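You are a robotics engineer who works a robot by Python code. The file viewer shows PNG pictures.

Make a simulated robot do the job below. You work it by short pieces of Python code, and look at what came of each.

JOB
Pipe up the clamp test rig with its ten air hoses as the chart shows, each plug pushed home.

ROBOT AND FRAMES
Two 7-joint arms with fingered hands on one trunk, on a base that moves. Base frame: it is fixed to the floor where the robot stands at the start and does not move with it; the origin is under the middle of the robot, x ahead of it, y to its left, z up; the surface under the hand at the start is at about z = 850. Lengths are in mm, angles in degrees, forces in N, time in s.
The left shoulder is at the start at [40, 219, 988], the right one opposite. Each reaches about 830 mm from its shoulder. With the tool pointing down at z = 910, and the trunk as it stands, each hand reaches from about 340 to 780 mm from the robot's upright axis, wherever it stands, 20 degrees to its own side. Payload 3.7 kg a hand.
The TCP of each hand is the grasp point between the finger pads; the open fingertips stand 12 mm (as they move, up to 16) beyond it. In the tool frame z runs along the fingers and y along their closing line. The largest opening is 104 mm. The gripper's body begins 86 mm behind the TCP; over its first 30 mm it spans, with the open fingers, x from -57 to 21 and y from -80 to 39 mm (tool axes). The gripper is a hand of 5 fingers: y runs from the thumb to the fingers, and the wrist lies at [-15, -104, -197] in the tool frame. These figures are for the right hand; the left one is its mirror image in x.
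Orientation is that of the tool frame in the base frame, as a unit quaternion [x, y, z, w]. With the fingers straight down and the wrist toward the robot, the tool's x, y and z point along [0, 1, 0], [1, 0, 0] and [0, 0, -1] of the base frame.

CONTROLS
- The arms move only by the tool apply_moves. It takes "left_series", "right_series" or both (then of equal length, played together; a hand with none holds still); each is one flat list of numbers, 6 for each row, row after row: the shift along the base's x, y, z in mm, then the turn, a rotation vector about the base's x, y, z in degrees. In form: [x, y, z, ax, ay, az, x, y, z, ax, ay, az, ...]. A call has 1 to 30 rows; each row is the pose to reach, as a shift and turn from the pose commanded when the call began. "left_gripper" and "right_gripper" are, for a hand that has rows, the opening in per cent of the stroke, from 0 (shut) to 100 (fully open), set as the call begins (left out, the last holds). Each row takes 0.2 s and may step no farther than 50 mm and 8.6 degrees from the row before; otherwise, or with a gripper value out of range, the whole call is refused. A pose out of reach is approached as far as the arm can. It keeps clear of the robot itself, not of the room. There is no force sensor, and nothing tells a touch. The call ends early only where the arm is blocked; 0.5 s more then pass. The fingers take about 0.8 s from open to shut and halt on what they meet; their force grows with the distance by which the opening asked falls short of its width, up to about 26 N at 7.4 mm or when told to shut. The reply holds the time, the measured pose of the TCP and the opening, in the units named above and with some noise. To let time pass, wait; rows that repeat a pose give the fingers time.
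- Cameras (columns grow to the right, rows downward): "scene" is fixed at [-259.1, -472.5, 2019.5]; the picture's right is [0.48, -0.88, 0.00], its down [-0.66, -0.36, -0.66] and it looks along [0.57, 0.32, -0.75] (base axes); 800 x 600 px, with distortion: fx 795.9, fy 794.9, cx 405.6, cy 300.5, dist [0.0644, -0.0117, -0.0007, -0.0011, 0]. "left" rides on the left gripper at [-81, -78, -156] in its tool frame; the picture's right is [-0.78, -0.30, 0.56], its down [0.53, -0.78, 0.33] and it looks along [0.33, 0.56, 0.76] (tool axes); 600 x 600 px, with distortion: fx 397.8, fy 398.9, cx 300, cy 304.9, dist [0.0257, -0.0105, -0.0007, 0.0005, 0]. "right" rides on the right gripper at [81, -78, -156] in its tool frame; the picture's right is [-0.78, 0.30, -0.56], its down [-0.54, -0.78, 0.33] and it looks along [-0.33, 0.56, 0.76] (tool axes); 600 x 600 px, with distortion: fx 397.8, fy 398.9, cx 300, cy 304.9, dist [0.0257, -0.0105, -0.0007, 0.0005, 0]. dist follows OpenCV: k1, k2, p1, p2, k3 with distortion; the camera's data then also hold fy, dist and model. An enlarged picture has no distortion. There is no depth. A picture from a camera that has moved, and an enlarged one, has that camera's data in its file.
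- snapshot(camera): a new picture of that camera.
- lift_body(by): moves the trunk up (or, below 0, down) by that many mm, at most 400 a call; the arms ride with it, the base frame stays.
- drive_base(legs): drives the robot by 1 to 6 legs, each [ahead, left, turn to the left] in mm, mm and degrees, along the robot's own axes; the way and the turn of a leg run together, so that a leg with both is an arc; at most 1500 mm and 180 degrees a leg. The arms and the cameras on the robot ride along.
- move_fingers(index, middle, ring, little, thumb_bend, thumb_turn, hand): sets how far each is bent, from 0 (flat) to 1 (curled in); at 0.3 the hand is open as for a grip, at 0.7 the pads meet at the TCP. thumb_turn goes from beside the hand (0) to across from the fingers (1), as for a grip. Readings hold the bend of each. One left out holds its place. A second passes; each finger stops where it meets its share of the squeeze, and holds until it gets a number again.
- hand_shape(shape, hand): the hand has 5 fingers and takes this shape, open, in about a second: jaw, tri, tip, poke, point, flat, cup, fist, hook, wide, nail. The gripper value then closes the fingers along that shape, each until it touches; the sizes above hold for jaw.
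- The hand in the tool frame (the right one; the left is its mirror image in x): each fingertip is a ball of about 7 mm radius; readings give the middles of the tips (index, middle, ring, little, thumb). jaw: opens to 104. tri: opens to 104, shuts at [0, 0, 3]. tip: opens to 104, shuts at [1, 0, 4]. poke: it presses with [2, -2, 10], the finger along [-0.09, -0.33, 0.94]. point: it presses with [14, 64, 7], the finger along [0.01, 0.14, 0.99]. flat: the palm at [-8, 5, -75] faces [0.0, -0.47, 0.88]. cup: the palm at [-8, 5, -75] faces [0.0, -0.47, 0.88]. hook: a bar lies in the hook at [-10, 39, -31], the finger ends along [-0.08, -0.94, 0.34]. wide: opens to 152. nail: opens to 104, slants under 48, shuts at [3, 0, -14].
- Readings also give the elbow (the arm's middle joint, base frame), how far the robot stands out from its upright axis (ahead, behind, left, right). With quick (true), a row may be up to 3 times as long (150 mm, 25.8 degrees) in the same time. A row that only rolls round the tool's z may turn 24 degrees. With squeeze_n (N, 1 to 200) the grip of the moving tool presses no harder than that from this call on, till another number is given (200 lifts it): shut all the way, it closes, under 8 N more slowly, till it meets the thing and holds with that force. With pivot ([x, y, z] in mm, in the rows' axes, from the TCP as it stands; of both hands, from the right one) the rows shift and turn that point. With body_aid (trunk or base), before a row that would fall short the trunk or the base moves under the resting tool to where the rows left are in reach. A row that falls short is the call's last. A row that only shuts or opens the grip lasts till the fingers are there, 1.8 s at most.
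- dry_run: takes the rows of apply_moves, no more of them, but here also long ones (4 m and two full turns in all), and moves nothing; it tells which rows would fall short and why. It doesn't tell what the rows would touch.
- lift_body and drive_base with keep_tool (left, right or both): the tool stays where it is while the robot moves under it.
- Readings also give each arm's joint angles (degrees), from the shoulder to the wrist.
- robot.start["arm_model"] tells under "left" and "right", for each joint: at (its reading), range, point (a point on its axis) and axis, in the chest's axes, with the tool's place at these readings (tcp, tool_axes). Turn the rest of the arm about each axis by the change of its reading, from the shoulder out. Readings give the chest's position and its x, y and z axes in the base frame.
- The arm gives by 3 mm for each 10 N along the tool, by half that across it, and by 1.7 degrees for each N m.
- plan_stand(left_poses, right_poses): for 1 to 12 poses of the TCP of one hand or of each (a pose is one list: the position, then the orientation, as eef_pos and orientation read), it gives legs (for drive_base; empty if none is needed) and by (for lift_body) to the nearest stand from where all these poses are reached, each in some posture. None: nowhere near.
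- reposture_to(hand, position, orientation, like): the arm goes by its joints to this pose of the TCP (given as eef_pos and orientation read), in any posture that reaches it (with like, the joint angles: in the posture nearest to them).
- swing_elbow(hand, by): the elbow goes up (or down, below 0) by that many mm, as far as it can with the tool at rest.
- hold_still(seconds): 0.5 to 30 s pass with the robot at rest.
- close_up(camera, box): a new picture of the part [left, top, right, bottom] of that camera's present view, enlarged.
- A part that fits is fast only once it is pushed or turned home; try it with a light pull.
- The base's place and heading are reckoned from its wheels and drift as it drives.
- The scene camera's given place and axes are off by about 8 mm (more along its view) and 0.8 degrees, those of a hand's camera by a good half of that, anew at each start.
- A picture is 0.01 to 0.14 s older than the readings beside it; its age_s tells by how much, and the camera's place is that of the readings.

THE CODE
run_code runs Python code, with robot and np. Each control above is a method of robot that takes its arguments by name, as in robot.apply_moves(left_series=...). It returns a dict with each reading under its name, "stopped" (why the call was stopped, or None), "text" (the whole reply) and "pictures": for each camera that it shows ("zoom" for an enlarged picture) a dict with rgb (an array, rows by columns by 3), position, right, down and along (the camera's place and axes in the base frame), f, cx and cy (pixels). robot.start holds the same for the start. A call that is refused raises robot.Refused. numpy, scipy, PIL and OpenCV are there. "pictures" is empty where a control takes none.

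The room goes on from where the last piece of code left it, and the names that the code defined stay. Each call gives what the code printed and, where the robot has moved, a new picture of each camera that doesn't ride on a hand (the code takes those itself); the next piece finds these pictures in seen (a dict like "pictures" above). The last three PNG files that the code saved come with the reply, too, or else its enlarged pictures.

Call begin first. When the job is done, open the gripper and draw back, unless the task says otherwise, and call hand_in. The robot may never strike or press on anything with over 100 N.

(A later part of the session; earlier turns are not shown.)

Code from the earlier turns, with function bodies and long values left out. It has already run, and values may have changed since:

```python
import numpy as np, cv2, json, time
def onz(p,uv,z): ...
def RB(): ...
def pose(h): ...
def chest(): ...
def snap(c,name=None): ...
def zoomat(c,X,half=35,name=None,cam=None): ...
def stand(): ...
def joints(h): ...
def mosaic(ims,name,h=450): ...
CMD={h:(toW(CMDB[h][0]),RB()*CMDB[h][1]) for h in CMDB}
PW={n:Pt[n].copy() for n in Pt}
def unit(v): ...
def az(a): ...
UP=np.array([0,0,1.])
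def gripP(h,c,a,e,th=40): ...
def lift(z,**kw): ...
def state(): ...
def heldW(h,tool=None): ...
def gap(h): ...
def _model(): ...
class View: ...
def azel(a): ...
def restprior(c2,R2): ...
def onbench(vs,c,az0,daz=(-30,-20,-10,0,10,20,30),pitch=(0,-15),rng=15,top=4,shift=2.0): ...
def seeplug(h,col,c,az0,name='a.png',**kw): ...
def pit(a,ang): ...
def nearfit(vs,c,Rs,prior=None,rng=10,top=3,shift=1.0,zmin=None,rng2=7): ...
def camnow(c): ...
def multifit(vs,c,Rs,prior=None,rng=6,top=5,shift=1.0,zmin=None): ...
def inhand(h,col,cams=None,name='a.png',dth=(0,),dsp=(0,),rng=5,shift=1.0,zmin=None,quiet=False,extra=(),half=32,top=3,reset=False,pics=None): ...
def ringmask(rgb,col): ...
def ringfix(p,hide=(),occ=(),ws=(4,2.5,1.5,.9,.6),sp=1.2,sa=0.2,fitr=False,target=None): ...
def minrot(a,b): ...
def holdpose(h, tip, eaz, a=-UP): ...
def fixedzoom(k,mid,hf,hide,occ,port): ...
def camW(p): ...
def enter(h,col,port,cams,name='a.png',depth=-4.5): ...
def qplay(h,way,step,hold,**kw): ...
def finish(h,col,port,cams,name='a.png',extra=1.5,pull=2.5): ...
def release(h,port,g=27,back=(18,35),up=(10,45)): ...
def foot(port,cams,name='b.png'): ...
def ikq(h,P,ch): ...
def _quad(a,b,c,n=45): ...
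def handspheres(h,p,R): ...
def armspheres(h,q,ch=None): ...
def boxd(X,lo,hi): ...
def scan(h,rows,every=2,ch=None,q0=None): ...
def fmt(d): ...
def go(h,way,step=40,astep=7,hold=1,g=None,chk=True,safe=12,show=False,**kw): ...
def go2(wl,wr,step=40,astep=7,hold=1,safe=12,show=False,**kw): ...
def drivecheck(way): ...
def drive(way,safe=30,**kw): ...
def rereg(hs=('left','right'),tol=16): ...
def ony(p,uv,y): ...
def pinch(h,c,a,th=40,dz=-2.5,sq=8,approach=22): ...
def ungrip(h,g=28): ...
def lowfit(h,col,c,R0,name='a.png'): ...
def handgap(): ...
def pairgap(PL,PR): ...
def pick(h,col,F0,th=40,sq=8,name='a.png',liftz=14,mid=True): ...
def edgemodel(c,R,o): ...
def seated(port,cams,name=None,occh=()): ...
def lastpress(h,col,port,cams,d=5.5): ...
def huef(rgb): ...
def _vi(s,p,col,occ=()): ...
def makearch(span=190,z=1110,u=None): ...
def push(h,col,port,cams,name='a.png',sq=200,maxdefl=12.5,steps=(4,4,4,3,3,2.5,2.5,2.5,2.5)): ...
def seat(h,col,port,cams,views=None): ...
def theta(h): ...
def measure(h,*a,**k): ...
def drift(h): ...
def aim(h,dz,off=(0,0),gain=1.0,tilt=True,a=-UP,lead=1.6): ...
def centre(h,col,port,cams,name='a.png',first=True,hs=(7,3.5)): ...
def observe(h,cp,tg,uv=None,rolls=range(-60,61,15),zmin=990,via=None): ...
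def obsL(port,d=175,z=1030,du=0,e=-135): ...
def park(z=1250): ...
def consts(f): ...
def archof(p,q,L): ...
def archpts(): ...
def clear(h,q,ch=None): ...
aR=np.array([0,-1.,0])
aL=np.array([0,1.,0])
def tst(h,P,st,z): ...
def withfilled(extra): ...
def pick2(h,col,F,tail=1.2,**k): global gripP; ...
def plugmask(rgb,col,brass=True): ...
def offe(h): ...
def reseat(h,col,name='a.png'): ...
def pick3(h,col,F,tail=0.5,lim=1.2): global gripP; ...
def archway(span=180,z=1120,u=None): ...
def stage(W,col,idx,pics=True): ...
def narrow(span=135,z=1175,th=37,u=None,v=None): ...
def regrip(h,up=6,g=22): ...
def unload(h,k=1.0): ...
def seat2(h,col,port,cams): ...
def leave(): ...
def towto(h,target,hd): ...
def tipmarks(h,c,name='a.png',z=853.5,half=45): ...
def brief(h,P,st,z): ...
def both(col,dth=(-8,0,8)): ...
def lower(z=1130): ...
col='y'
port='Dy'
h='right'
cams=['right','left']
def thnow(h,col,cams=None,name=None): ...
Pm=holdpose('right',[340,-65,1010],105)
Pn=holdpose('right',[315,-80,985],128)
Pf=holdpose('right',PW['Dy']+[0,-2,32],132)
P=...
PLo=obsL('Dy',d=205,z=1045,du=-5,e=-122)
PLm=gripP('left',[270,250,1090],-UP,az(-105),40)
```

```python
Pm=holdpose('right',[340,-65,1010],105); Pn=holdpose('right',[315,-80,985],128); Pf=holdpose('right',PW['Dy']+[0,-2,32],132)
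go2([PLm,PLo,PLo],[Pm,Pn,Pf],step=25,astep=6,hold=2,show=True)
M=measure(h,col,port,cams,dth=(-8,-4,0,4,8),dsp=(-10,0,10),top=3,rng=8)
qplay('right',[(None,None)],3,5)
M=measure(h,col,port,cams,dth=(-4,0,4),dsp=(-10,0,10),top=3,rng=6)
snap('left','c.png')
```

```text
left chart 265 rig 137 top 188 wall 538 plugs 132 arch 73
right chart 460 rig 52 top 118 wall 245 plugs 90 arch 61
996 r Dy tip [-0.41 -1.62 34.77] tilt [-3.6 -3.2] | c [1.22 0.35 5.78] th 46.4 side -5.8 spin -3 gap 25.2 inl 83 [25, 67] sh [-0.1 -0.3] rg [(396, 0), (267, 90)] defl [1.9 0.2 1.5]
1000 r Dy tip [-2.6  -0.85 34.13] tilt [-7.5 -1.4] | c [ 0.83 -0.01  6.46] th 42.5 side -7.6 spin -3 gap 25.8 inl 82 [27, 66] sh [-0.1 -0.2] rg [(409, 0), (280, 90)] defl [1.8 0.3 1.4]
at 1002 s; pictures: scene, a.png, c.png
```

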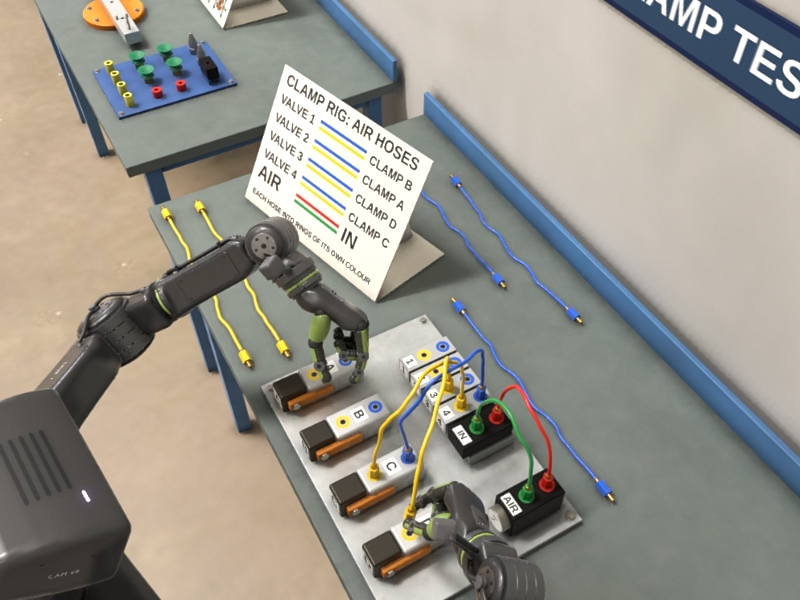

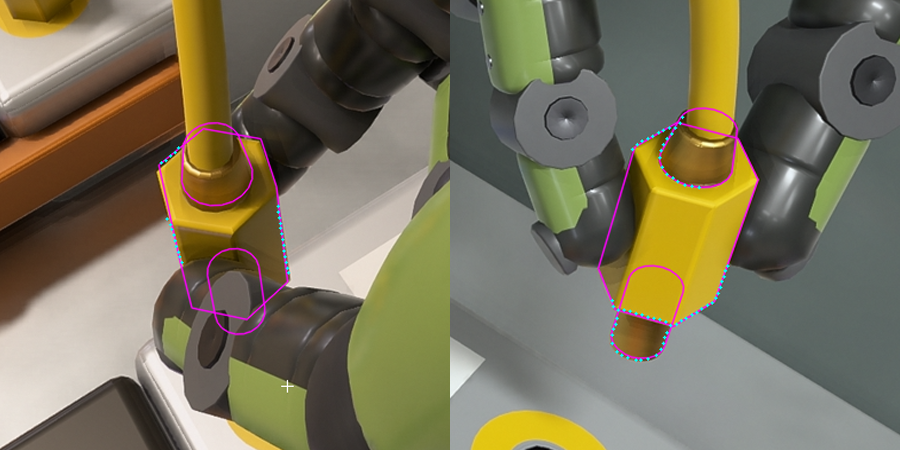

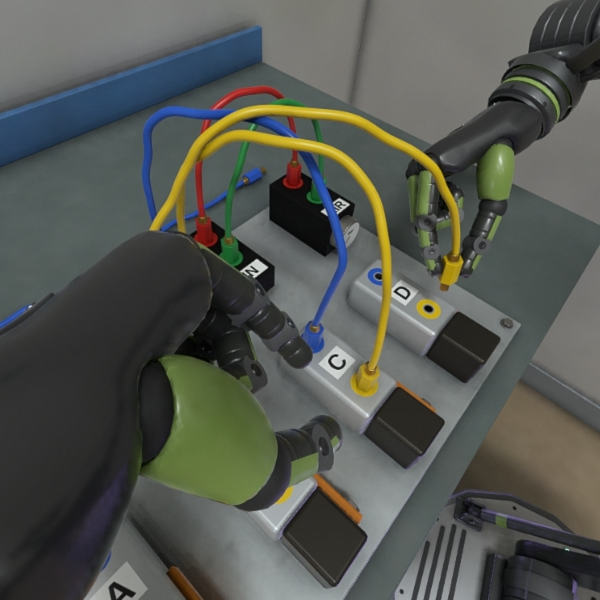

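```python
_measure1=measure
class Swivel(Exception): pass
GUARD=[24,60]
def measure(h,*a,**k):
    M=_measure1(h,*a,**k)
    if GUARD and not GUARD[0]<theta(h)<GUARD[1]: raise Swivel('theta %.1f'%theta(h))
    return M
go('right',[holdpose('right',PW['Dy']+[0,0,20],122)],step=10,astep=5,hold=2)
M=measure(h,col,port,cams,dth=(-4,0,4))
ok=centre(h,col,port,cams,first=False,hs=(7,3.2)); print(ok)
```

```text
1007 r Dy tip [ 0.26  0.12 20.77] tilt [-1.6  1. ] | c [ 0.7  -0.11  6.47] th 40.9 side -8.3 spin -5 gap 25.2 inl 103 [35, 80] sh [ 0. -0.] rg [(337, 8), (263, 84)] defl [ 1.  -0.2  0.9]
1010 r Dy tip [ 0.06 -0.61  7.38] tilt [ 0.2 -0.1] | c [ 0.88 -0.75  6.52] th 40.9 side -8.2 spin -1 gap 26.2 inl 93 [32, 80] sh [-0.1  0.1] rg [(277, 0), (259, 65)] defl [ 1.5 -0.6  1.3]
1012 r Dy tip [ 0.97 -0.56  3.43] tilt [ 0.3 -0.2] | c [ 0.35 -0.93  6.38] th 41.1 side -8.2 spin -3 gap 25.8 inl 92 [34, 68] sh [-0.1 -0.2] rg [(306, 0), (265, 54)] defl [ 2.2 -0.6  1.8]
1013 r Dy tip [-0.33 -0.94  2.53] tilt [ 0.2 -0.8] | c [ 0.31 -0.99  6.38] th 41.5 side -8.5 spin -3 gap 25.8 inl 92 [34, 65] sh [-0.  -0.2] rg [(311, 0), (236, 45)] defl [ 2.  -1.2  1.6]
1014 r Dy tip [0.27 0.67 2.38] tilt [ 0.1 -0.8] | c [ 0.25 -1.03  6.44] th 41.5 side -8.7 spin -3 gap 25.8 inl 90 [34, 60] sh [0.1 0. ] rg [(336, 0), (231, 42)] defl [ 2.4 -0.6  1.9]
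True
at 1014 s; pictures: scene, a.png
```

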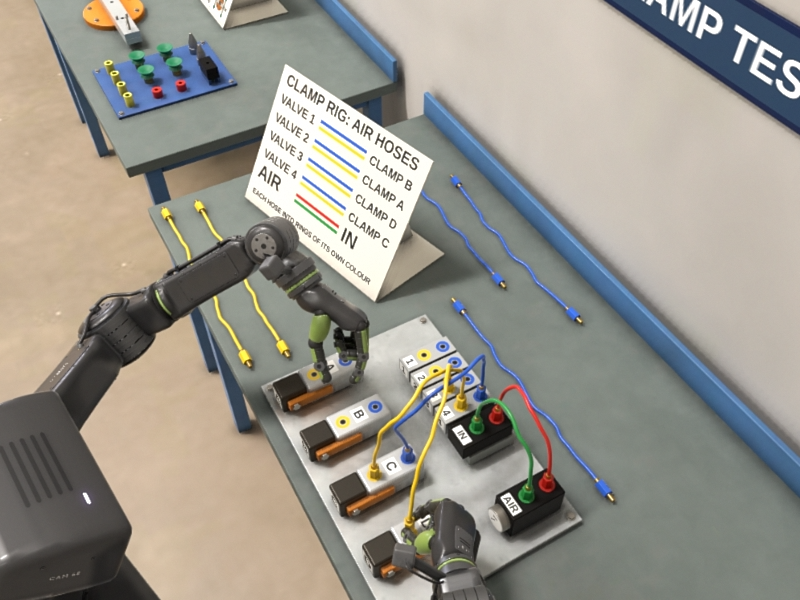

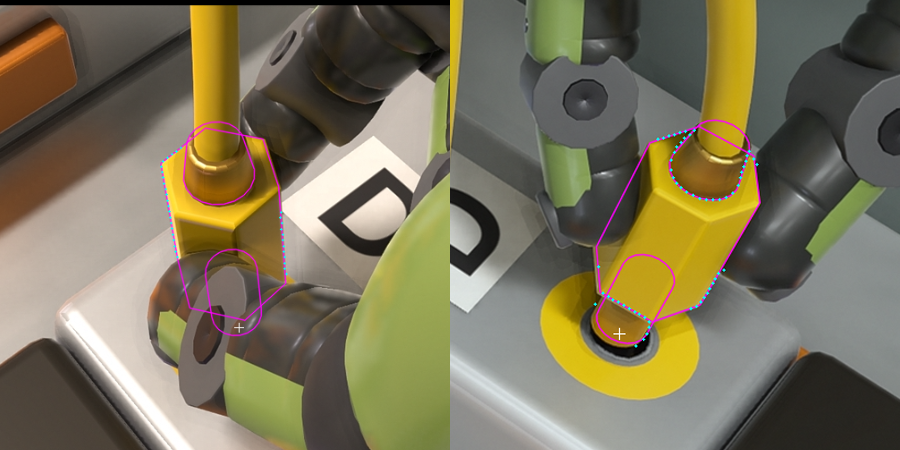

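```python
r=seat2(h,col,port,cams); print(r)
```

```text
1016 r Dy tip [-0.56 -1.31 -4.17] tilt [ 0.2 -3.2] | c [ 0.64 -0.32  6.23] th 43.5 side -9.6 spin -4 gap 23.8 inl 61 [27, 40] sh [0.3 0.2] rg [(333, 0), (239, 28)] defl [ 1.3 -1.4  1.7]
entered True
1018 r Dy tip [ 0.02 -0.14 -5.93] tilt [ 0.7 -1.8] | c [1.03 0.18 5.85] th 42.7 side -8.8 spin -6 gap 23.4 inl 58 [25, 40] sh [-0.2  0.1] rg [(301, 0), (230, 25)] defl [ 1.6 -1.2  3.3]
1019 r Dy tip [ 0.1  -0.17 -7.24] tilt [ 1.3 -2.2] | c [1.5  0.48 5.31] th 43.6 side -8.7 spin -6 gap 22.4 inl 51 [24, 34] sh [ 0.2 -0.1] rg [(303, 0), (220, 18)] defl [ 1.8 -0.8  5.2]
1020 r Dy tip [ 0.1  -0.26 -8.32] tilt [ 1.3 -2.6] | c [1.89 0.92 5.08] th 44.0 side -9.1 spin -7 gap 23.3 inl 42 [24, 30] sh [0.1 0. ] rg [(273, 0), (204, 19)] defl [ 1.9 -0.5  7.7]
1021 r Dy tip [  0.01  -0.29 -12.51] tilt [ 0.2 -1.6] | c [1.79 0.95 5.06] th 42.5 side -9.6 spin -5 gap 23.5 inl 42 [21, 24] sh [0.1 0.1] rg [(282, 0), (206, 9)] defl [ 2.4 -0.2  6.5]
pushed True
1022 r Dy tip [  0.02  -0.29 -12.6 ] tilt [ 0.2 -1.6] | c [1.77 0.83 4.94] th 42.5 side -9.6 spin -4 gap 22.7 inl 38 [20, 22] sh [0.1 0.2] rg [(271, 0), (212, 10)] defl [ 2.5 -0.1  7.4]
1023 r Dy tip [  0.2   -0.23 -12.47] tilt [ 1.2 -1.3] | c [0.45 0.67 5.8 ] th 42.5 side -7.9 spin -3 gap 23.8 inl 38 [22, 23] sh [0.2 0.1] rg [(293, 0), (205, 6)] defl [ 1.8 -0.3  0.9]
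   depth pressed -12.60 pulled -12.47
holds True
1024 r Dy tip [  0.23  -0.24 -12.68] tilt [ 1.4 -1.3] | c [1.02 0.98 5.06] th 43.0 side -8.4 spin -4 gap 24.0 inl 38 [19, 24] sh [-0.   0.2] rg [(285, 0), (217, 16)] defl [ 2.9 -0.1  8.2]
True
at 1025 s; pictures: scene, a.png, b.png
```

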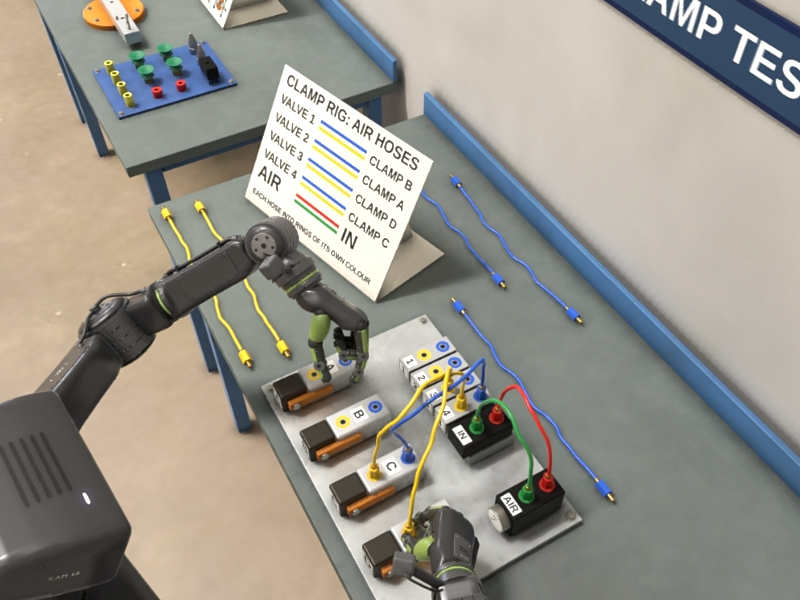

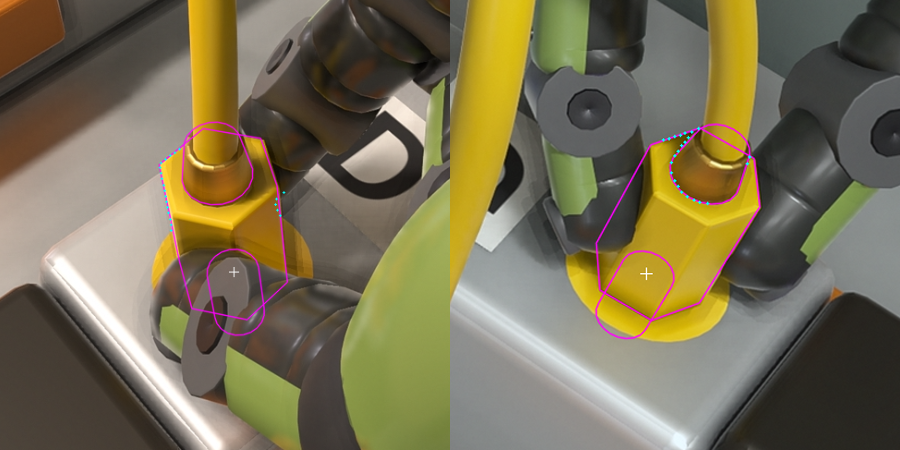

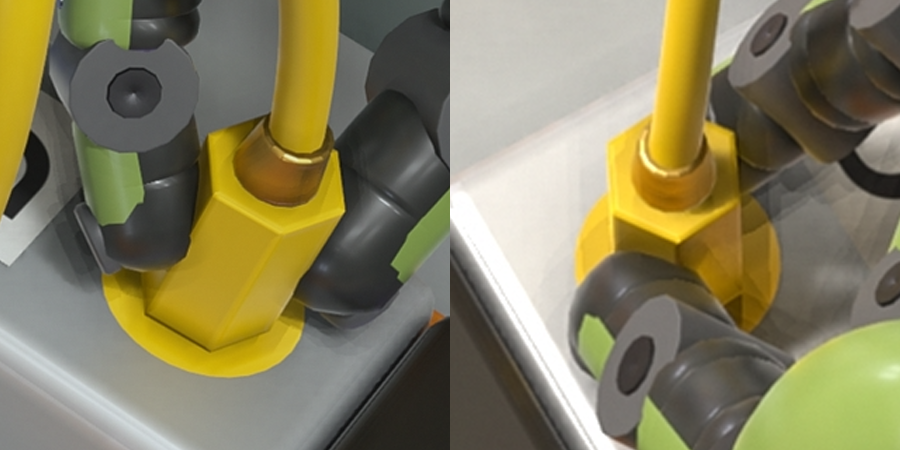

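```python
release(h,port,g=24,back=(18,40),up=(10,50))
_=seated(port,['left','right','scene'],'a.png',occh=['left','right'])
snap('left','c.png')
r=CMD['right'][0]
go('right',[(r+[10,-45,30],None),gripP('right',np.array([r[0]+10,r[1]-70,1080.]),-UP,az(105),35)],step=25,show=True)
lift(1225); park(1280)
```

```text
Dy gap under body -0.02 mm tilt [ 0.7 -0.3] score 0.79 ['left', 'right', 'scene']
right chart 536 rig 69 top 139 wall 190 plugs 58 arch 49
left chart 338 rig 244 top 269 wall 537 plugs 232 arch 109
right chart 659 rig 278 top 343 wall 174 plugs 268 arch 207
at 1035 s; pictures: scene, a.png, c.png
```

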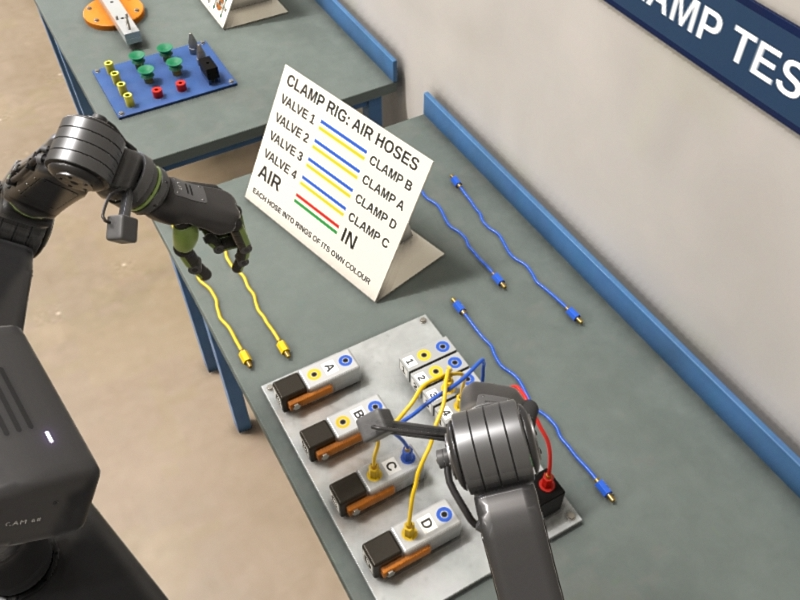

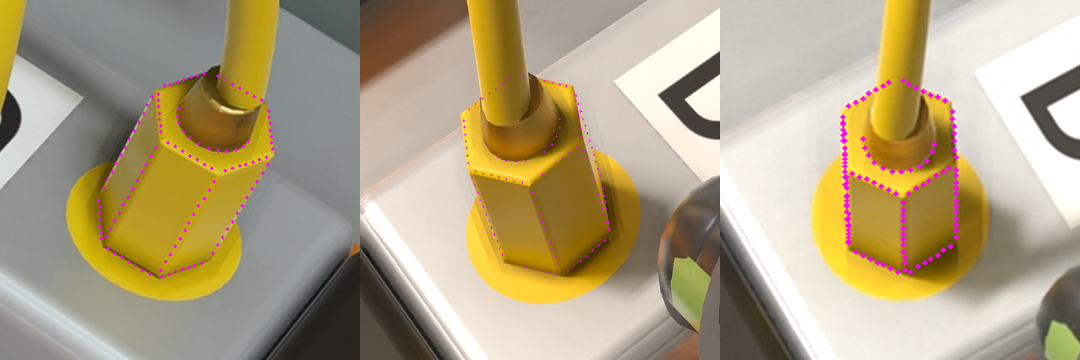

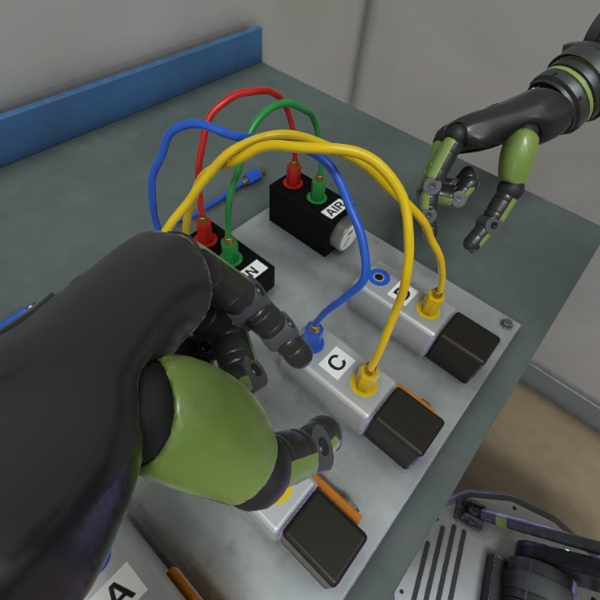

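```python
c=np.array([797,157,857.2])
for st in ((90,215,18),(90,240,20),(90,200,22)): print(st,tst('right',gripP('right',c,az(-85),-UP,39),st,1225))
drive([(-140,220,20),(90,220,20)])
rereg()
way=[gripP('right',c+[-90,0,300],aR,-UP,78),gripP('right',c+[-10,0,170],az(-85),-UP,56),gripP('right',c+[0,0,75],az(-85),-UP,40)]
ok=go('right',way,g=28,show=True,hold=2)
F=seeplug('right','b',c,-85)
```

```text
(90, 215, 18) [  75    2 -121   31 -134   73 -130] e0 m25 el[ 486  121 1132] chart 68 rig 23 top 26 wall 57 plugs 119 arch 15
(90, 240, 20) [  78   11 -122   44 -135   76 -124] e0 m25 el[ 508  111 1148] chart 68 rig 23 top 26 wall 57 plugs 137 arch 25
(90, 200, 22) [  76    7 -121   37 -134   76 -126] e0 m26 el[ 504  109 1139] chart 68 rig 23 top 26 wall 57 plugs 127 arch 15
drive chart 242 rig 270 top 323 wall 264 plugs 248 arch 125
stand [ 80.42 227.93  20.28]
reg [[], ['1y', '1b', '2y', '2b', '3b']] [-0.02  4.08 -3.15] res 0.2
right chart 73 rig 46 top 104 wall 57 plugs 175 arch 44
plug [786.92 160.42 857.59] az,el [-87.62  -0.13] spin -5 inl 98 [114] sh []
   rel GP [-10.71   3.01 -75.94] meas-cmd [0.6  0.41 1.32]
at 1044 s; pictures: scene, a.png
```

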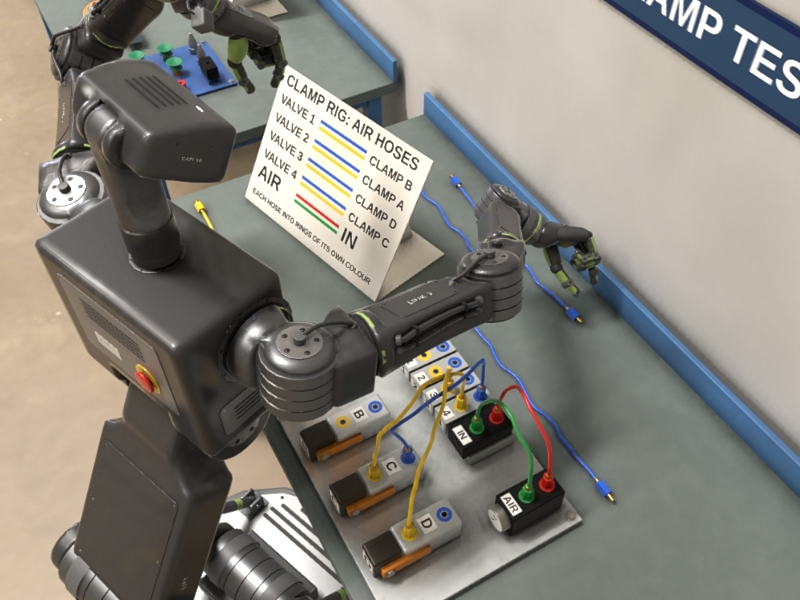

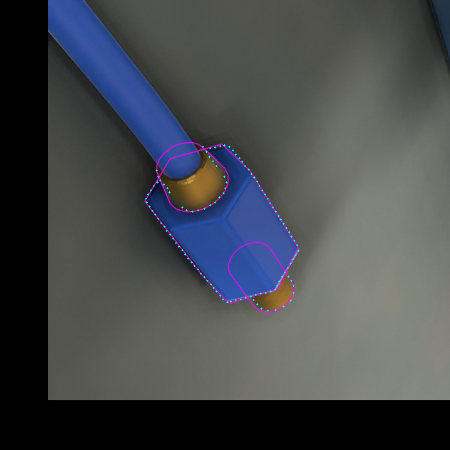

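```python
a=unit(F['a']*[1,1,0]); print(tst('right',gripP('right',F['c'],a,-UP,39),stand(),chest()[0][2]))
pick3('right','b',F,tail=2.0)
print(fmt(clear('right',joints('right'))))
```

```text
[  76    7 -121   37 -133   77 -126] e0 m26 el[ 495  122 1139] chart 60 rig 31 top 26 wall 65 plugs 127 arch 22
  bias [-0.09  1.22  1.14] moved [0.17 0.83 0.06] [-87.18   0.37] inl 90 [97]
  dz -1.5 plug-tips: up -0.3 across -0.3 along -0.2 defl [-0.64 -1.94  1.24] inl 83 [88]
  gap 26.4 -> 28.5
1051 right c [ 0.43 -1.21  3.65] th 40.4 side 0.5 spin -22 off e -0.8 al 0.4 gap 28.5 | tilt [  2.85 -57.21] inl 40 [42] sh []
  offe (-0.799754615243507, 0.41817102625307573)
gap 26.6
chart 61 rig 33 top 40 wall 66 plugs 120 arch 6
at 1051 s; pictures: scene, a.png
```

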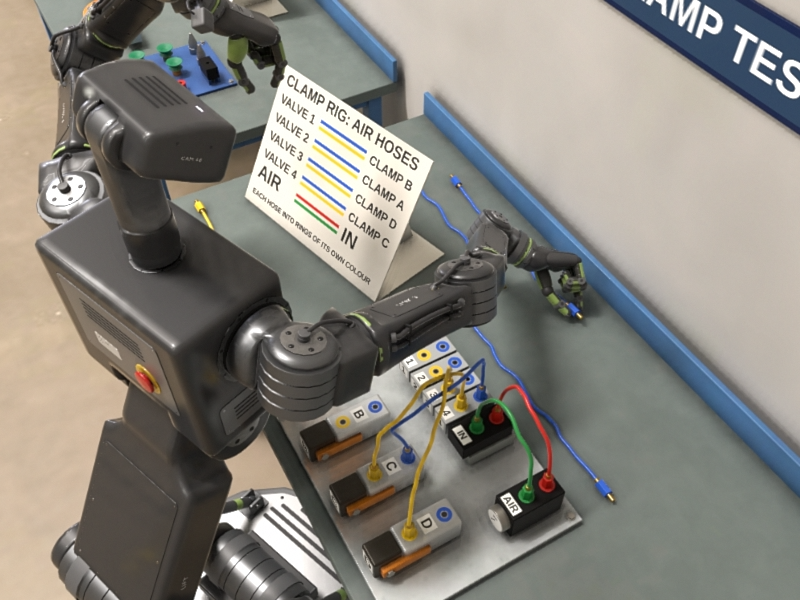

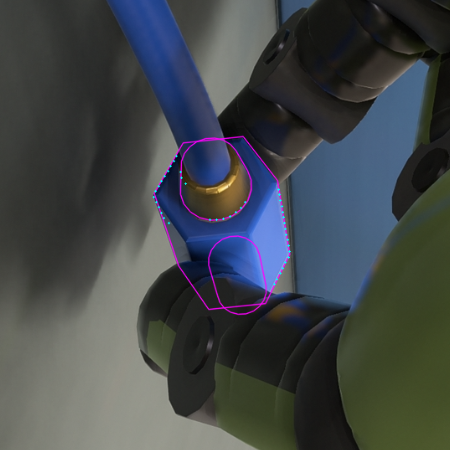

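```python
a,e=pit(az(-85),10)
go('right',[gripP('right',np.array([765,140,895.]),a,e,39),gripP('right',np.array([745,90,895.]),a,e,39)],step=12,astep=4,show=True)
print(fmt(clear('right',joints('right'))))
for hd in (0,3,6,9): t=towto('right',(705,-210),hd); print(np.round(t),fmt(drivecheck([t])))
```

```text
right chart 66 rig 37 top 49 wall 71 plugs 133 arch 6
chart 140 rig 80 top 75 wall 108 plugs 133 arch 44
[133. 145.   0.] chart 138 rig 31 top 77 wall 55 plugs 118 arch 48
[115. 114.   3.] chart 138 rig 47 top 77 wall 73 plugs 116 arch 48
[99. 83.  6.] chart 138 rig 62 top 77 wall 89 plugs 112 arch 48
[85. 51.  9.] chart 138 rig 75 top 77 wall 103 plugs 106 arch 48
at 1054 s; pictures: scene
```

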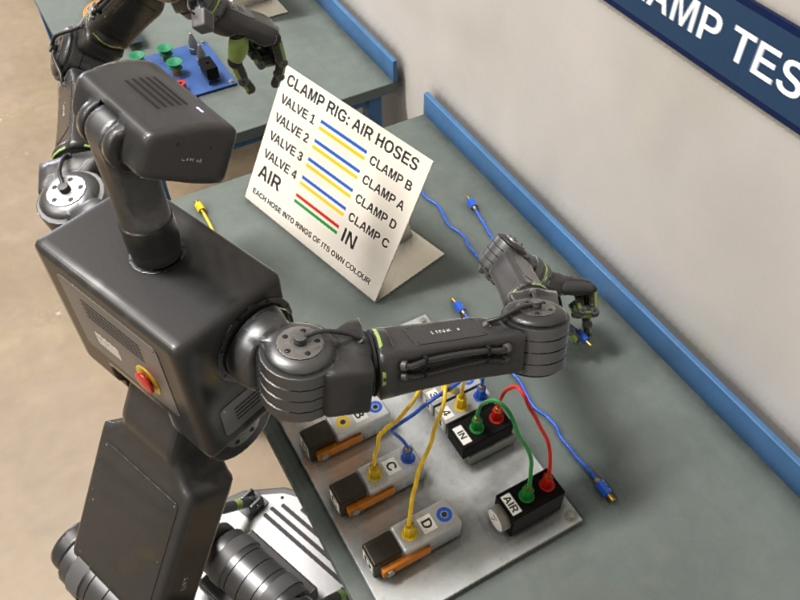

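```python
drive([towto('right',(705,-210),6)],safe=15)
print(gap('right'))
lift(1195,keep_tool='right')
drive([(105,70,-5)],safe=5,keep_tool='right')
c_,Q_=heldW('right'); print(gap('right'),c_,azel(Q_.apply([0,0,1])))
a,e=pit(az(-97),10); go('right',[gripP('right',np.array([c_[0],c_[1]-5,886.]),a,e,39)],step=8,astep=3,show=True)
zs=zoomat('scene',np.array([760,220,860.]),90,'a.png')
```

```text
drive chart 138 rig 62 top 77 wall 89 plugs 112 arch 48
stand [98.63 74.17  5.66]
26.447306101000155
drive chart 179 rig 94 top 79 wall 129 plugs 94 arch 55
stand [103.89  71.93  -5.24]
26.447306101000155 [ 704.14 -221.09  894.86] [-99.45  -8.77]
right chart 419 rig 102 top 65 wall 139 plugs 92 arch 40
at 1062 s; pictures: scene, a.png
```

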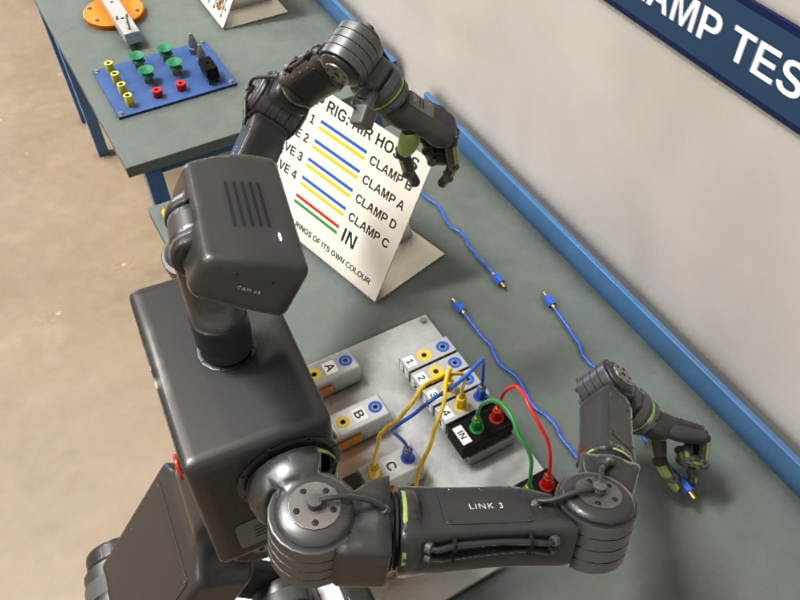

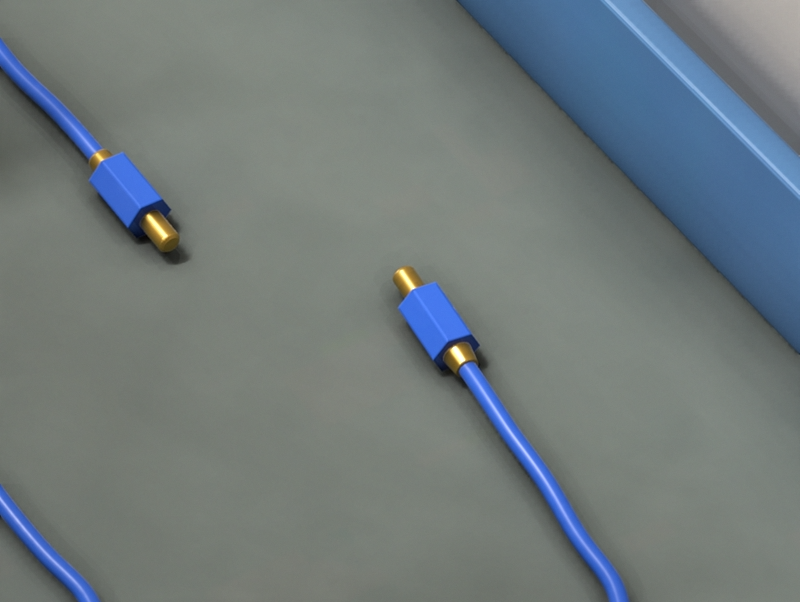

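```python
cL=onz(zs,(438,325),857.2); tp=onz(zs,(402,273),857.2); print(cL,azel(tp-cL))
def leftpick(col,cL,azL,first=True):
    aLp=az(azL)
    way=[gripP('left',cL+[-130,0,330],aLp,-UP,80),gripP('left',cL+[-20,0,190],aLp,-UP,58),gripP('left',cL+[0,0,75],aLp,-UP,40)]
    pg=[round(pairgap(w,CMD['right'])) for w in way+[gripP('left',cL,aLp,-UP,39)]]; print(pg,tst('left',gripP('left',cL,aLp,-UP,39),stand(),chest()[0][2]))
    if min(pg)<25: return None
    if not go('left',way,g=28,show=True,hold=2): return None
    return seeplug('left',col,cL,azL)
F=leftpick('b',cL,azel(tp-cL)[0])
if F and F['inl']>80:
    g_=pairgap(gripP('left',F['c'],unit(F['a']*[1,1,0]),-UP,39),CMD['right']); print(g_)
    if g_>20: pick3('left','b',F,tail=2.0)
inhand('right','b',dth=(-8,0,8),dsp=(-10,0,10),name='c.png')
```

```text
[767.34 208.28 857.2 ] [82.42  0.  ]
[271, 108, 39, 44] [ 68   9 -92  56  15 -84  41] e0 m31 el[ 464  291 1081] chart 97 rig 54 top 26 wall 88 plugs 85 arch 70
left chart 109 rig 72 top 104 wall 88 plugs 126 arch 90
plug [768.43 203.84 857.34] az,el [82.41  0.01] spin 3 inl 100 [115] sh []
   rel GP [  2.58  -8.56 -76.08] meas-cmd [-1.5   4.12  1.21]
40.13882469534255
  bias [-2.15  0.87  1.63] moved [-1.31  0.27  0.6 ] [81.89  0.6 ] inl 78 [88]
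  dz -1.5 plug-tips: up -1.7 across -0.8 along 2.6 defl [ 1.88 -1.    1.42] inl 66 [79]
  dz -3.0 plug-tips: up -0.9 across -1.8 along 2.6 defl [ 1.83 -1.32  2.83] inl 69 [77]
  gap 27.5 -> 27.0
1073 left c [-0.73 -0.5   3.21] th 39.7 side 0.4 spin 21 off e -0.3 al -0.9 gap 27.0 | tilt [ 8.03 56.73] inl 34 [36] sh []
  offe (-0.28970583307417586, -0.8538451980584901)
gap 26.9
1074 right c [ 0.55 -1.2   4.89] th 52.5 side -1.0 spin -13 off e 0.8 al 0.7 gap 25.3 | tilt [ -7.9  -56.66] inl 33 [36] sh []
at 1074 s; pictures: scene, a.png, c.png
```

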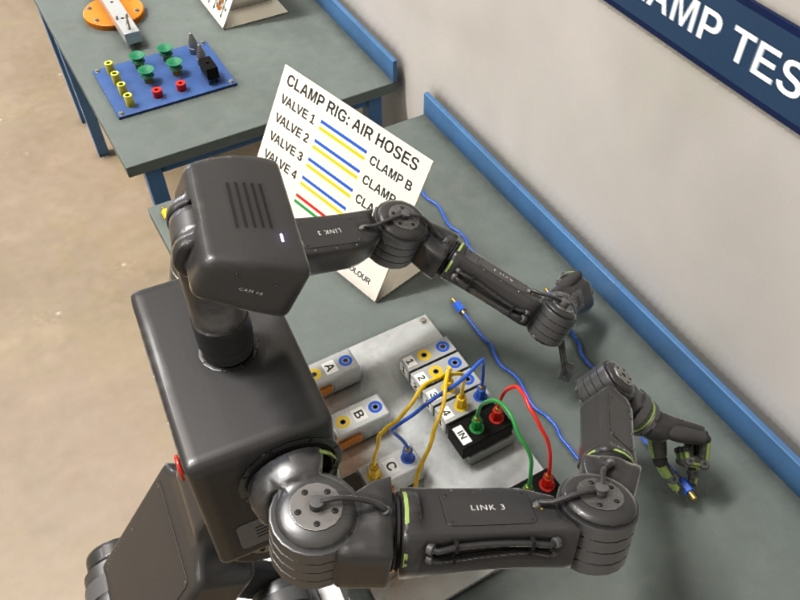

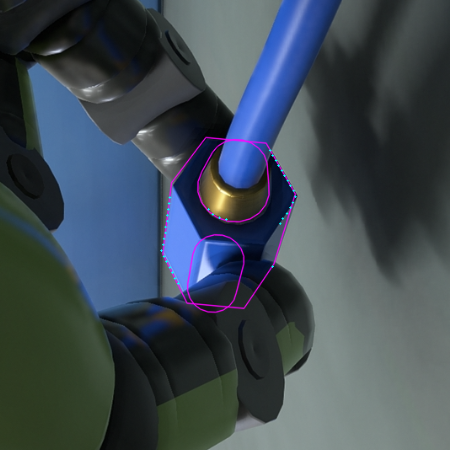

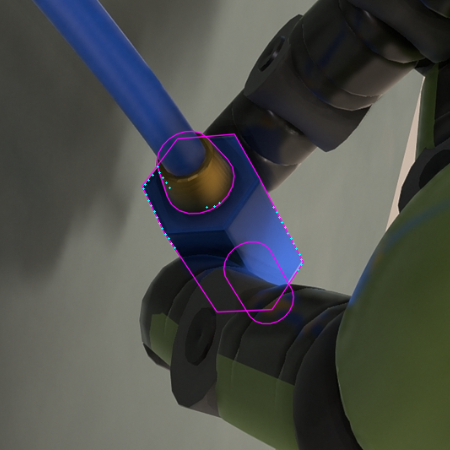

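```python
W=archway(span=165,z=1135)
ok=stage(W,'b',[0,1,2],pics=False); 
ok=min(gap('left'),gap('right'))>21 and stage(W,'b',[3,4],pics=False)
both('b',dth=(-16,-8,0,8))
narrow(u=680,v=0,z=1185,span=130,th=36)
def campos(h,P): return P[0]+P[1].apply([81 if h=='right' else -81,-78,-156])
def los(h,P,X):
    o=campos(h,P); A=archpts(); d=unit(X-o); t=np.clip((A-o)@d,0,np.linalg.norm(X-o)-25); return np.linalg.norm(A-(o+t[:,None]*d),axis=1).min()
def inview(h,P,X):
    s=1 if h=='right' else -1; r=P[1].inv().apply(X-campos(h,P)); R_=np.array([-0.78,0.30*s,-0.56*s]); D_=np.array([-0.54*s,-0.78,0.33]); A_=np.array([-0.33*s,0.56,0.76])
    return np.array([300+398*(r@R_)/(r@A_),305+398*(r@D_)/(r@A_)])
for st in ((-170,55,-20),(-160,0,-5),(-150,-50,5),(-150,-100,15)):
    print(st,brief('left',gripP('left',PW['3b']+[0,0,12],-UP,az(-122),40),st,1130),'|',brief('right',gripP('right',PW['Db']+[0,0,12],-UP,az(125),42),st,1130),'|',brief('right',gripP('right',[400,-60,1080],-UP,az(70),42),st,1130))
```

```text
[53, 95, 137, 178, 154]
0 True [26.9 25.3]
1 True [26.  25.4]
2 True [19.8 25.9]
STOP
1079 left c [-1.3   0.22  1.52] th 5.9 side 2.0 spin -12 off e 1.6 al -1.6 gap 19.8 | tilt [2.12 1.82] inl 12 [18, 0] sh [ 0. -0.]
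1079 right c [-1.3  -1.24  3.2 ] th 70.4 side -1.4 spin -10 off e -1.0 al 1.8 gap 25.9 | tilt [ -5.58 -52.26] inl 48 [52, 0] sh [0. 0.]
left chart 91 rig 145 top 187 wall 128 plugs 197 arch 150
right chart 482 rig 164 top 187 wall 153 plugs 162 arch 144
(-170, 55, -20) l e0 m50 a17 c104 r7 p9 t91 w315 | r e145 m0 a78 c527 r18 p57 t12 w460 | r e0 m45 a39 c483 r164 p143 t241 w410
(-160, 0, -5) l e0 m33 a17 c104 r7 p9 t91 w315 | r e1 m0 a36 c466 r7 p31 t77 w394 | r e0 m39 a39 c483 r164 p143 t241 w356
(-150, -50, 5) l e18 m0 a4 c116 r6 p-8 t90 w332 | r e0 m11 a36 c466 r7 p31 t77 w313 | r e0 m30 a39 c483 r164 p143 t241 w331
(-150, -100, 15) l e65 m0 a7 c151 r5 p-1 t89 w376 | r e0 m22 a36 c466 r7 p31 t77 w268 | r e0 m25 a39 c483 r164 p143 t241 w321
at 1085 s; pictures: scene, a.png, b.png
```

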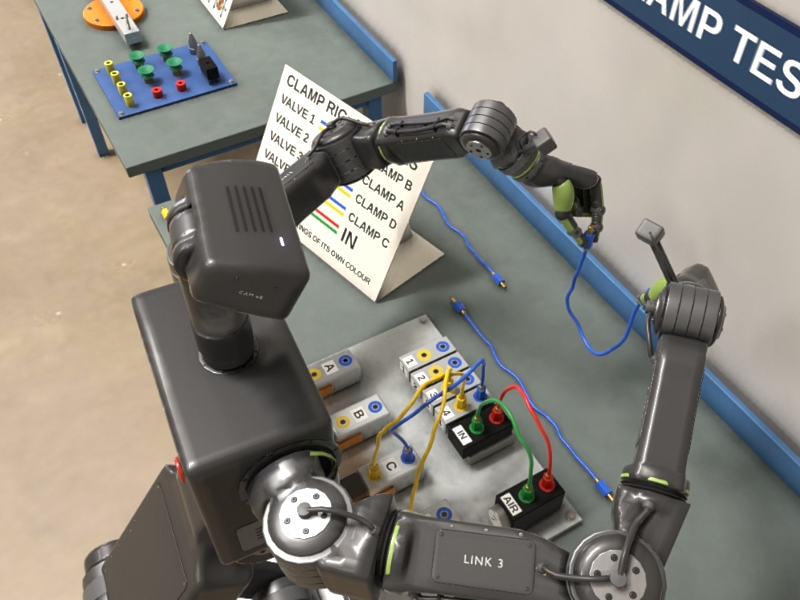

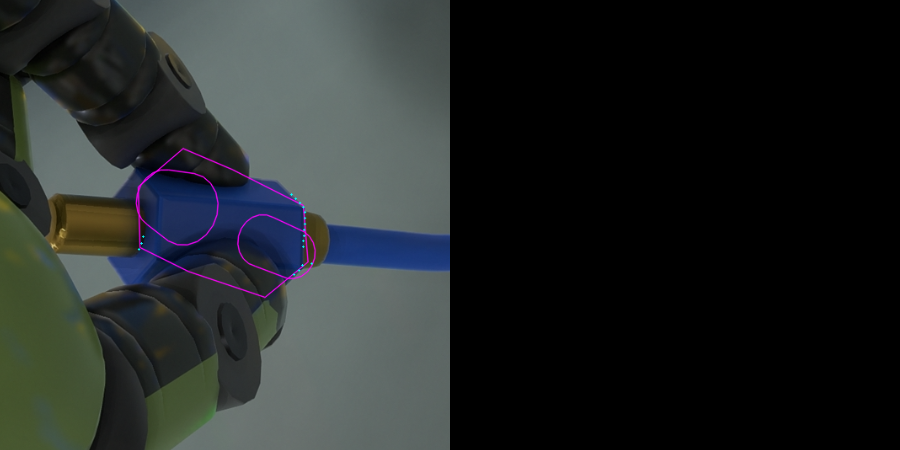

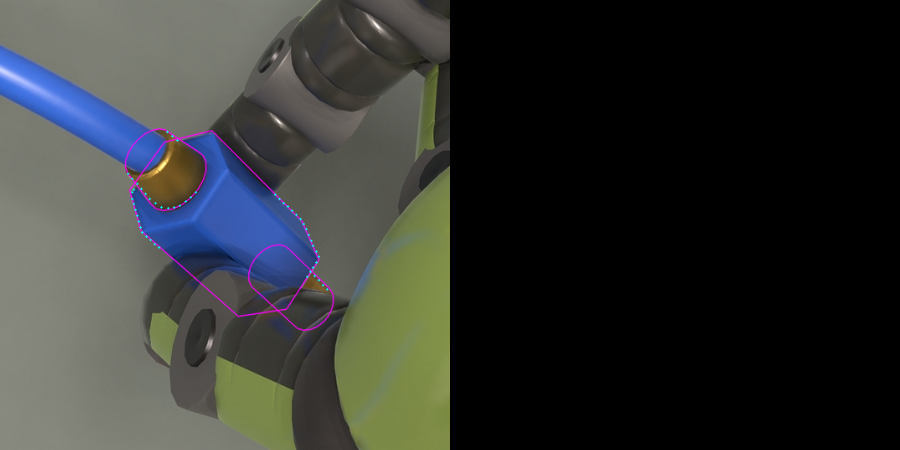

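```python
print(gap('left'),gap('right'))
wl=[gripP('left',np.array([700,120,1080.]),aL,-UP,120),gripP('left',np.array([725,185,950.]),aL,-UP,108),gripP('left',np.array([732,205,885.]),aL,-UP,100),gripP('left',np.array([732,208,864.]),aL,-UP,100)]
wr=[gripP('right',np.array([690,-125,1080.]),aR,-UP,120),gripP('right',np.array([700,-200,950.]),aR,-UP,108),gripP('right',np.array([703,-220,885.]),aR,-UP,100),gripP('right',np.array([703,-223,864.]),aR,-UP,100)]
for a_,b_ in zip(wl,wr): print(brief('left',a_,stand(),1195),'|',brief('right',b_,stand(),1195))
go2(wl[:3],wr[:3],step=16,astep=4,hold=2,show=True)
print(gap('left'),gap('right'))
mosaic([zoomat('left',pose('left')[0],45)['rgb'],zoomat('right',pose('right')[0],45)['rgb']],'a.png',450)
```

```text
19.375758049686727 19.014205216100933
l e0 m47 a180 c114 r219 p217 t257 w150 | r e0 m38 a162 c532 r215 p202 t257 w160
l e0 m53 a167 c60 r119 p211 t141 w125 | r e0 m28 a144 c562 r141 p162 t141 w150
l e0 m58 a147 c44 r89 p175 t79 w118 | r e0 m31 a108 c549 r117 p138 t79 w147
l e0 m60 a146 c38 r85 p165 t58 w118 | r e0 m31 a103 c550 r114 p124 t58 w147
left chart 44 rig 89 top 79 wall 118 plugs 175 arch 147
right chart 487 rig 117 top 79 wall 147 plugs 138 arch 108
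22.162581077121864 19.645355685250397
at 1095 s; pictures: scene, a.png
```

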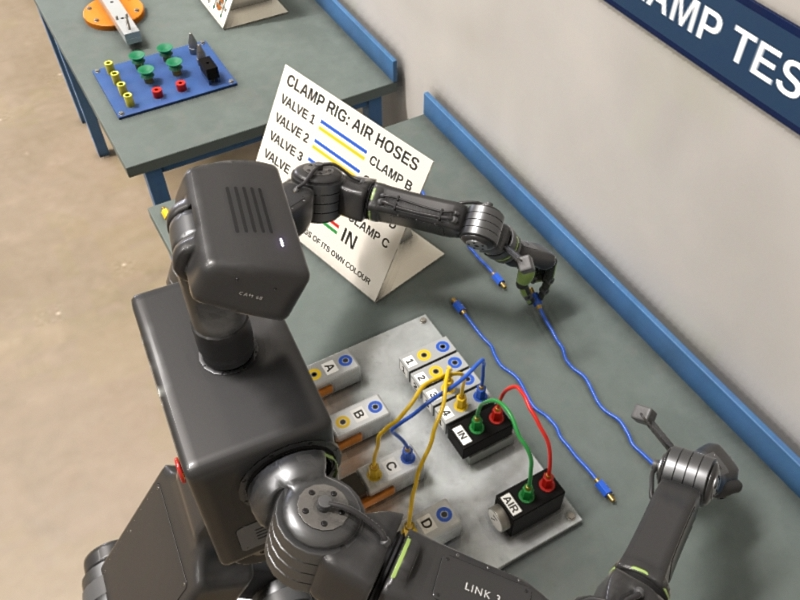

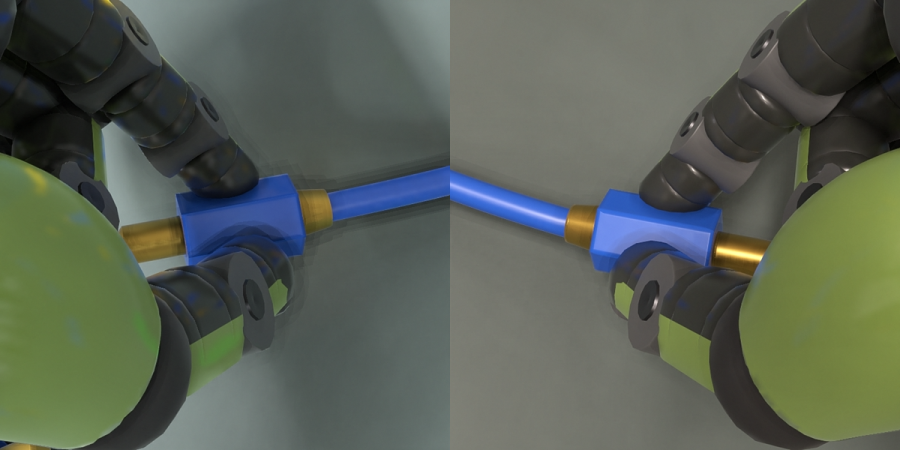

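```python
go2([(wl[3][0]+[0,0,3],wl[3][1])],[(wr[3][0]+[0,0,3],wr[3][1])],step=6,hold=2)
ungrip('left',28); ungrip('right',28)
go2([(CMD['left'][0]+[0,0,60],None),gripP('left',np.array([715,215,1040.]),aL,-UP,75)],[(CMD['right'][0]+[0,0,60],None),gripP('right',np.array([703,-223,950.]),az(-94),-UP,70)],step=25,show=True)
go('right',[gripP('right',np.array([703,-223,932.]),az(-94),-UP,40)],step=25,hold=2,show=True)
F=seeplug('right','b',np.array([703,-223,857.2]),-94)
```

```text
left chart 42 rig 90 top 81 wall 118 plugs 178 arch 149
right chart 466 rig 118 top 81 wall 145 plugs 140 arch 101
right chart 409 rig 99 top 104 wall 144 plugs 104 arch 46
plug [ 699.38 -223.82  857.5 ] az,el [-90.08   0.33] spin 3 inl 103 [113] sh []
   rel GP [ -3.57  -0.57 -75.17] meas-cmd [-0.05 -0.26  0.68]
at 1108 s; pictures: scene, a.png
```

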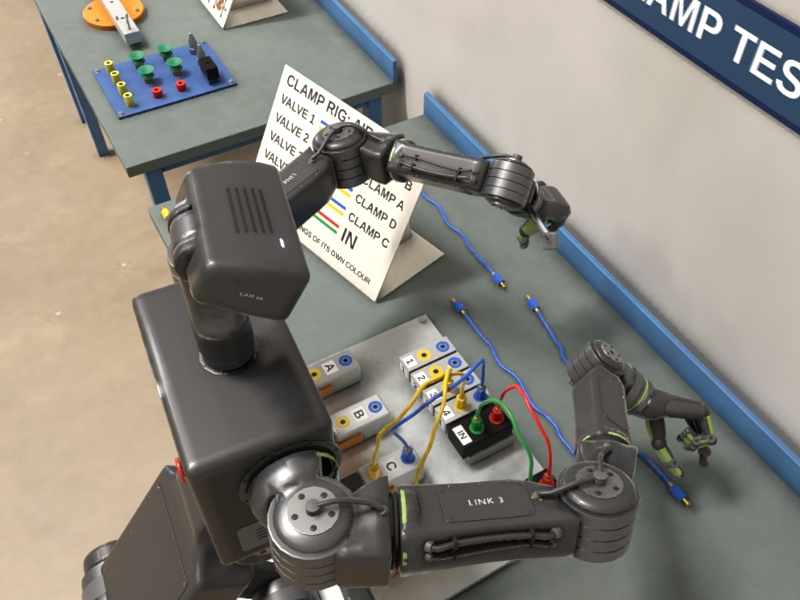

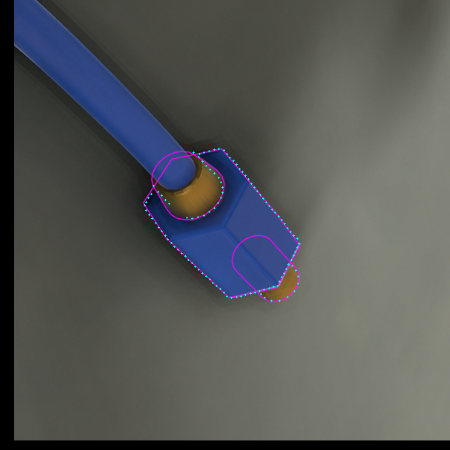

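```python
if pick3('right','b',F,tail=2.0):
    c_,Q_=heldW('right'); a,e=pit(az(-93),10); go('right',[gripP('right',np.array([c_[0],c_[1]-2,869.]),a,e,39)],step=8,astep=3,show=True)
    sc=snap('scene'); cL=onz(sc,(533,303),857.2); print(cL)
    aLp=az(88)
    way=[gripP('left',cL+[0,0,130],aLp,-UP,55),gripP('left',cL+[0,0,70],aLp,-UP,40)]
    pg=[round(pairgap(w,CMD['right'])) for w in way+[gripP('left',cL,aLp,-UP,39)]]; print(pg,tst('left',gripP('left',cL,aLp,-UP,39),stand(),1195))
    if min(pg)>22:
        go('left',way,g=28,show=True,hold=2); F=seeplug('left','b',cL,88,name='c.png')
```

```text
bias [0.04 0.4  0.32] moved [1.26 0.66 1.05] [-90.18   0.39] inl 81 [97]
  dz -1.5 plug-tips: up -0.2 across 1.3 along 0.4 defl [ 0.02 -0.63  1.98] inl 88 [92]
  gap 26.6 -> 29.1
1115 right c [0.68 0.79 5.18] th 40.8 side -1.0 spin -25 off e 1.7 al 1.3 gap 29.1 | tilt [ -1.17 -57.26] inl 48 [49] sh []
  offe (1.7189261069004163, 1.25790392250007)
  reseat 16 defl 2.4 z 859.6 gap 27.6
  reseat 17.5 defl 3.6 z 859.3 gap 26.6
1121 right c [0.14 0.77 5.97] th 40.9 side -0.9 spin -17 off e 2.0 al 1.7 gap 26.6 | tilt [ -0.98 -57.25] inl 38 [43] sh []
  offe (2.0201490038278975, 1.6501009402558124)
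gap 26.6
right chart 410 rig 69 top 44 wall 147 plugs 61 arch 11
[736.55 220.   857.2 ]
[92, 48, 43] [ 70  12 -96  62  19 -92  47] e0 m23 el[ 466  304 1088] chart 90 rig 74 top 26 wall 115 plugs 71 arch 63
left chart 95 rig 94 top 99 wall 114 plugs 111 arch 72
plug [734.93 209.37 857.42] az,el [79.96  0.46] spin -2 inl 94 [111] sh []
   rel GP [ -2.7   -8.29 -69.44] meas-cmd [ 1.06 -2.35 -0.34]
at 1126 s; pictures: scene, a.png, b.png, c.png
```

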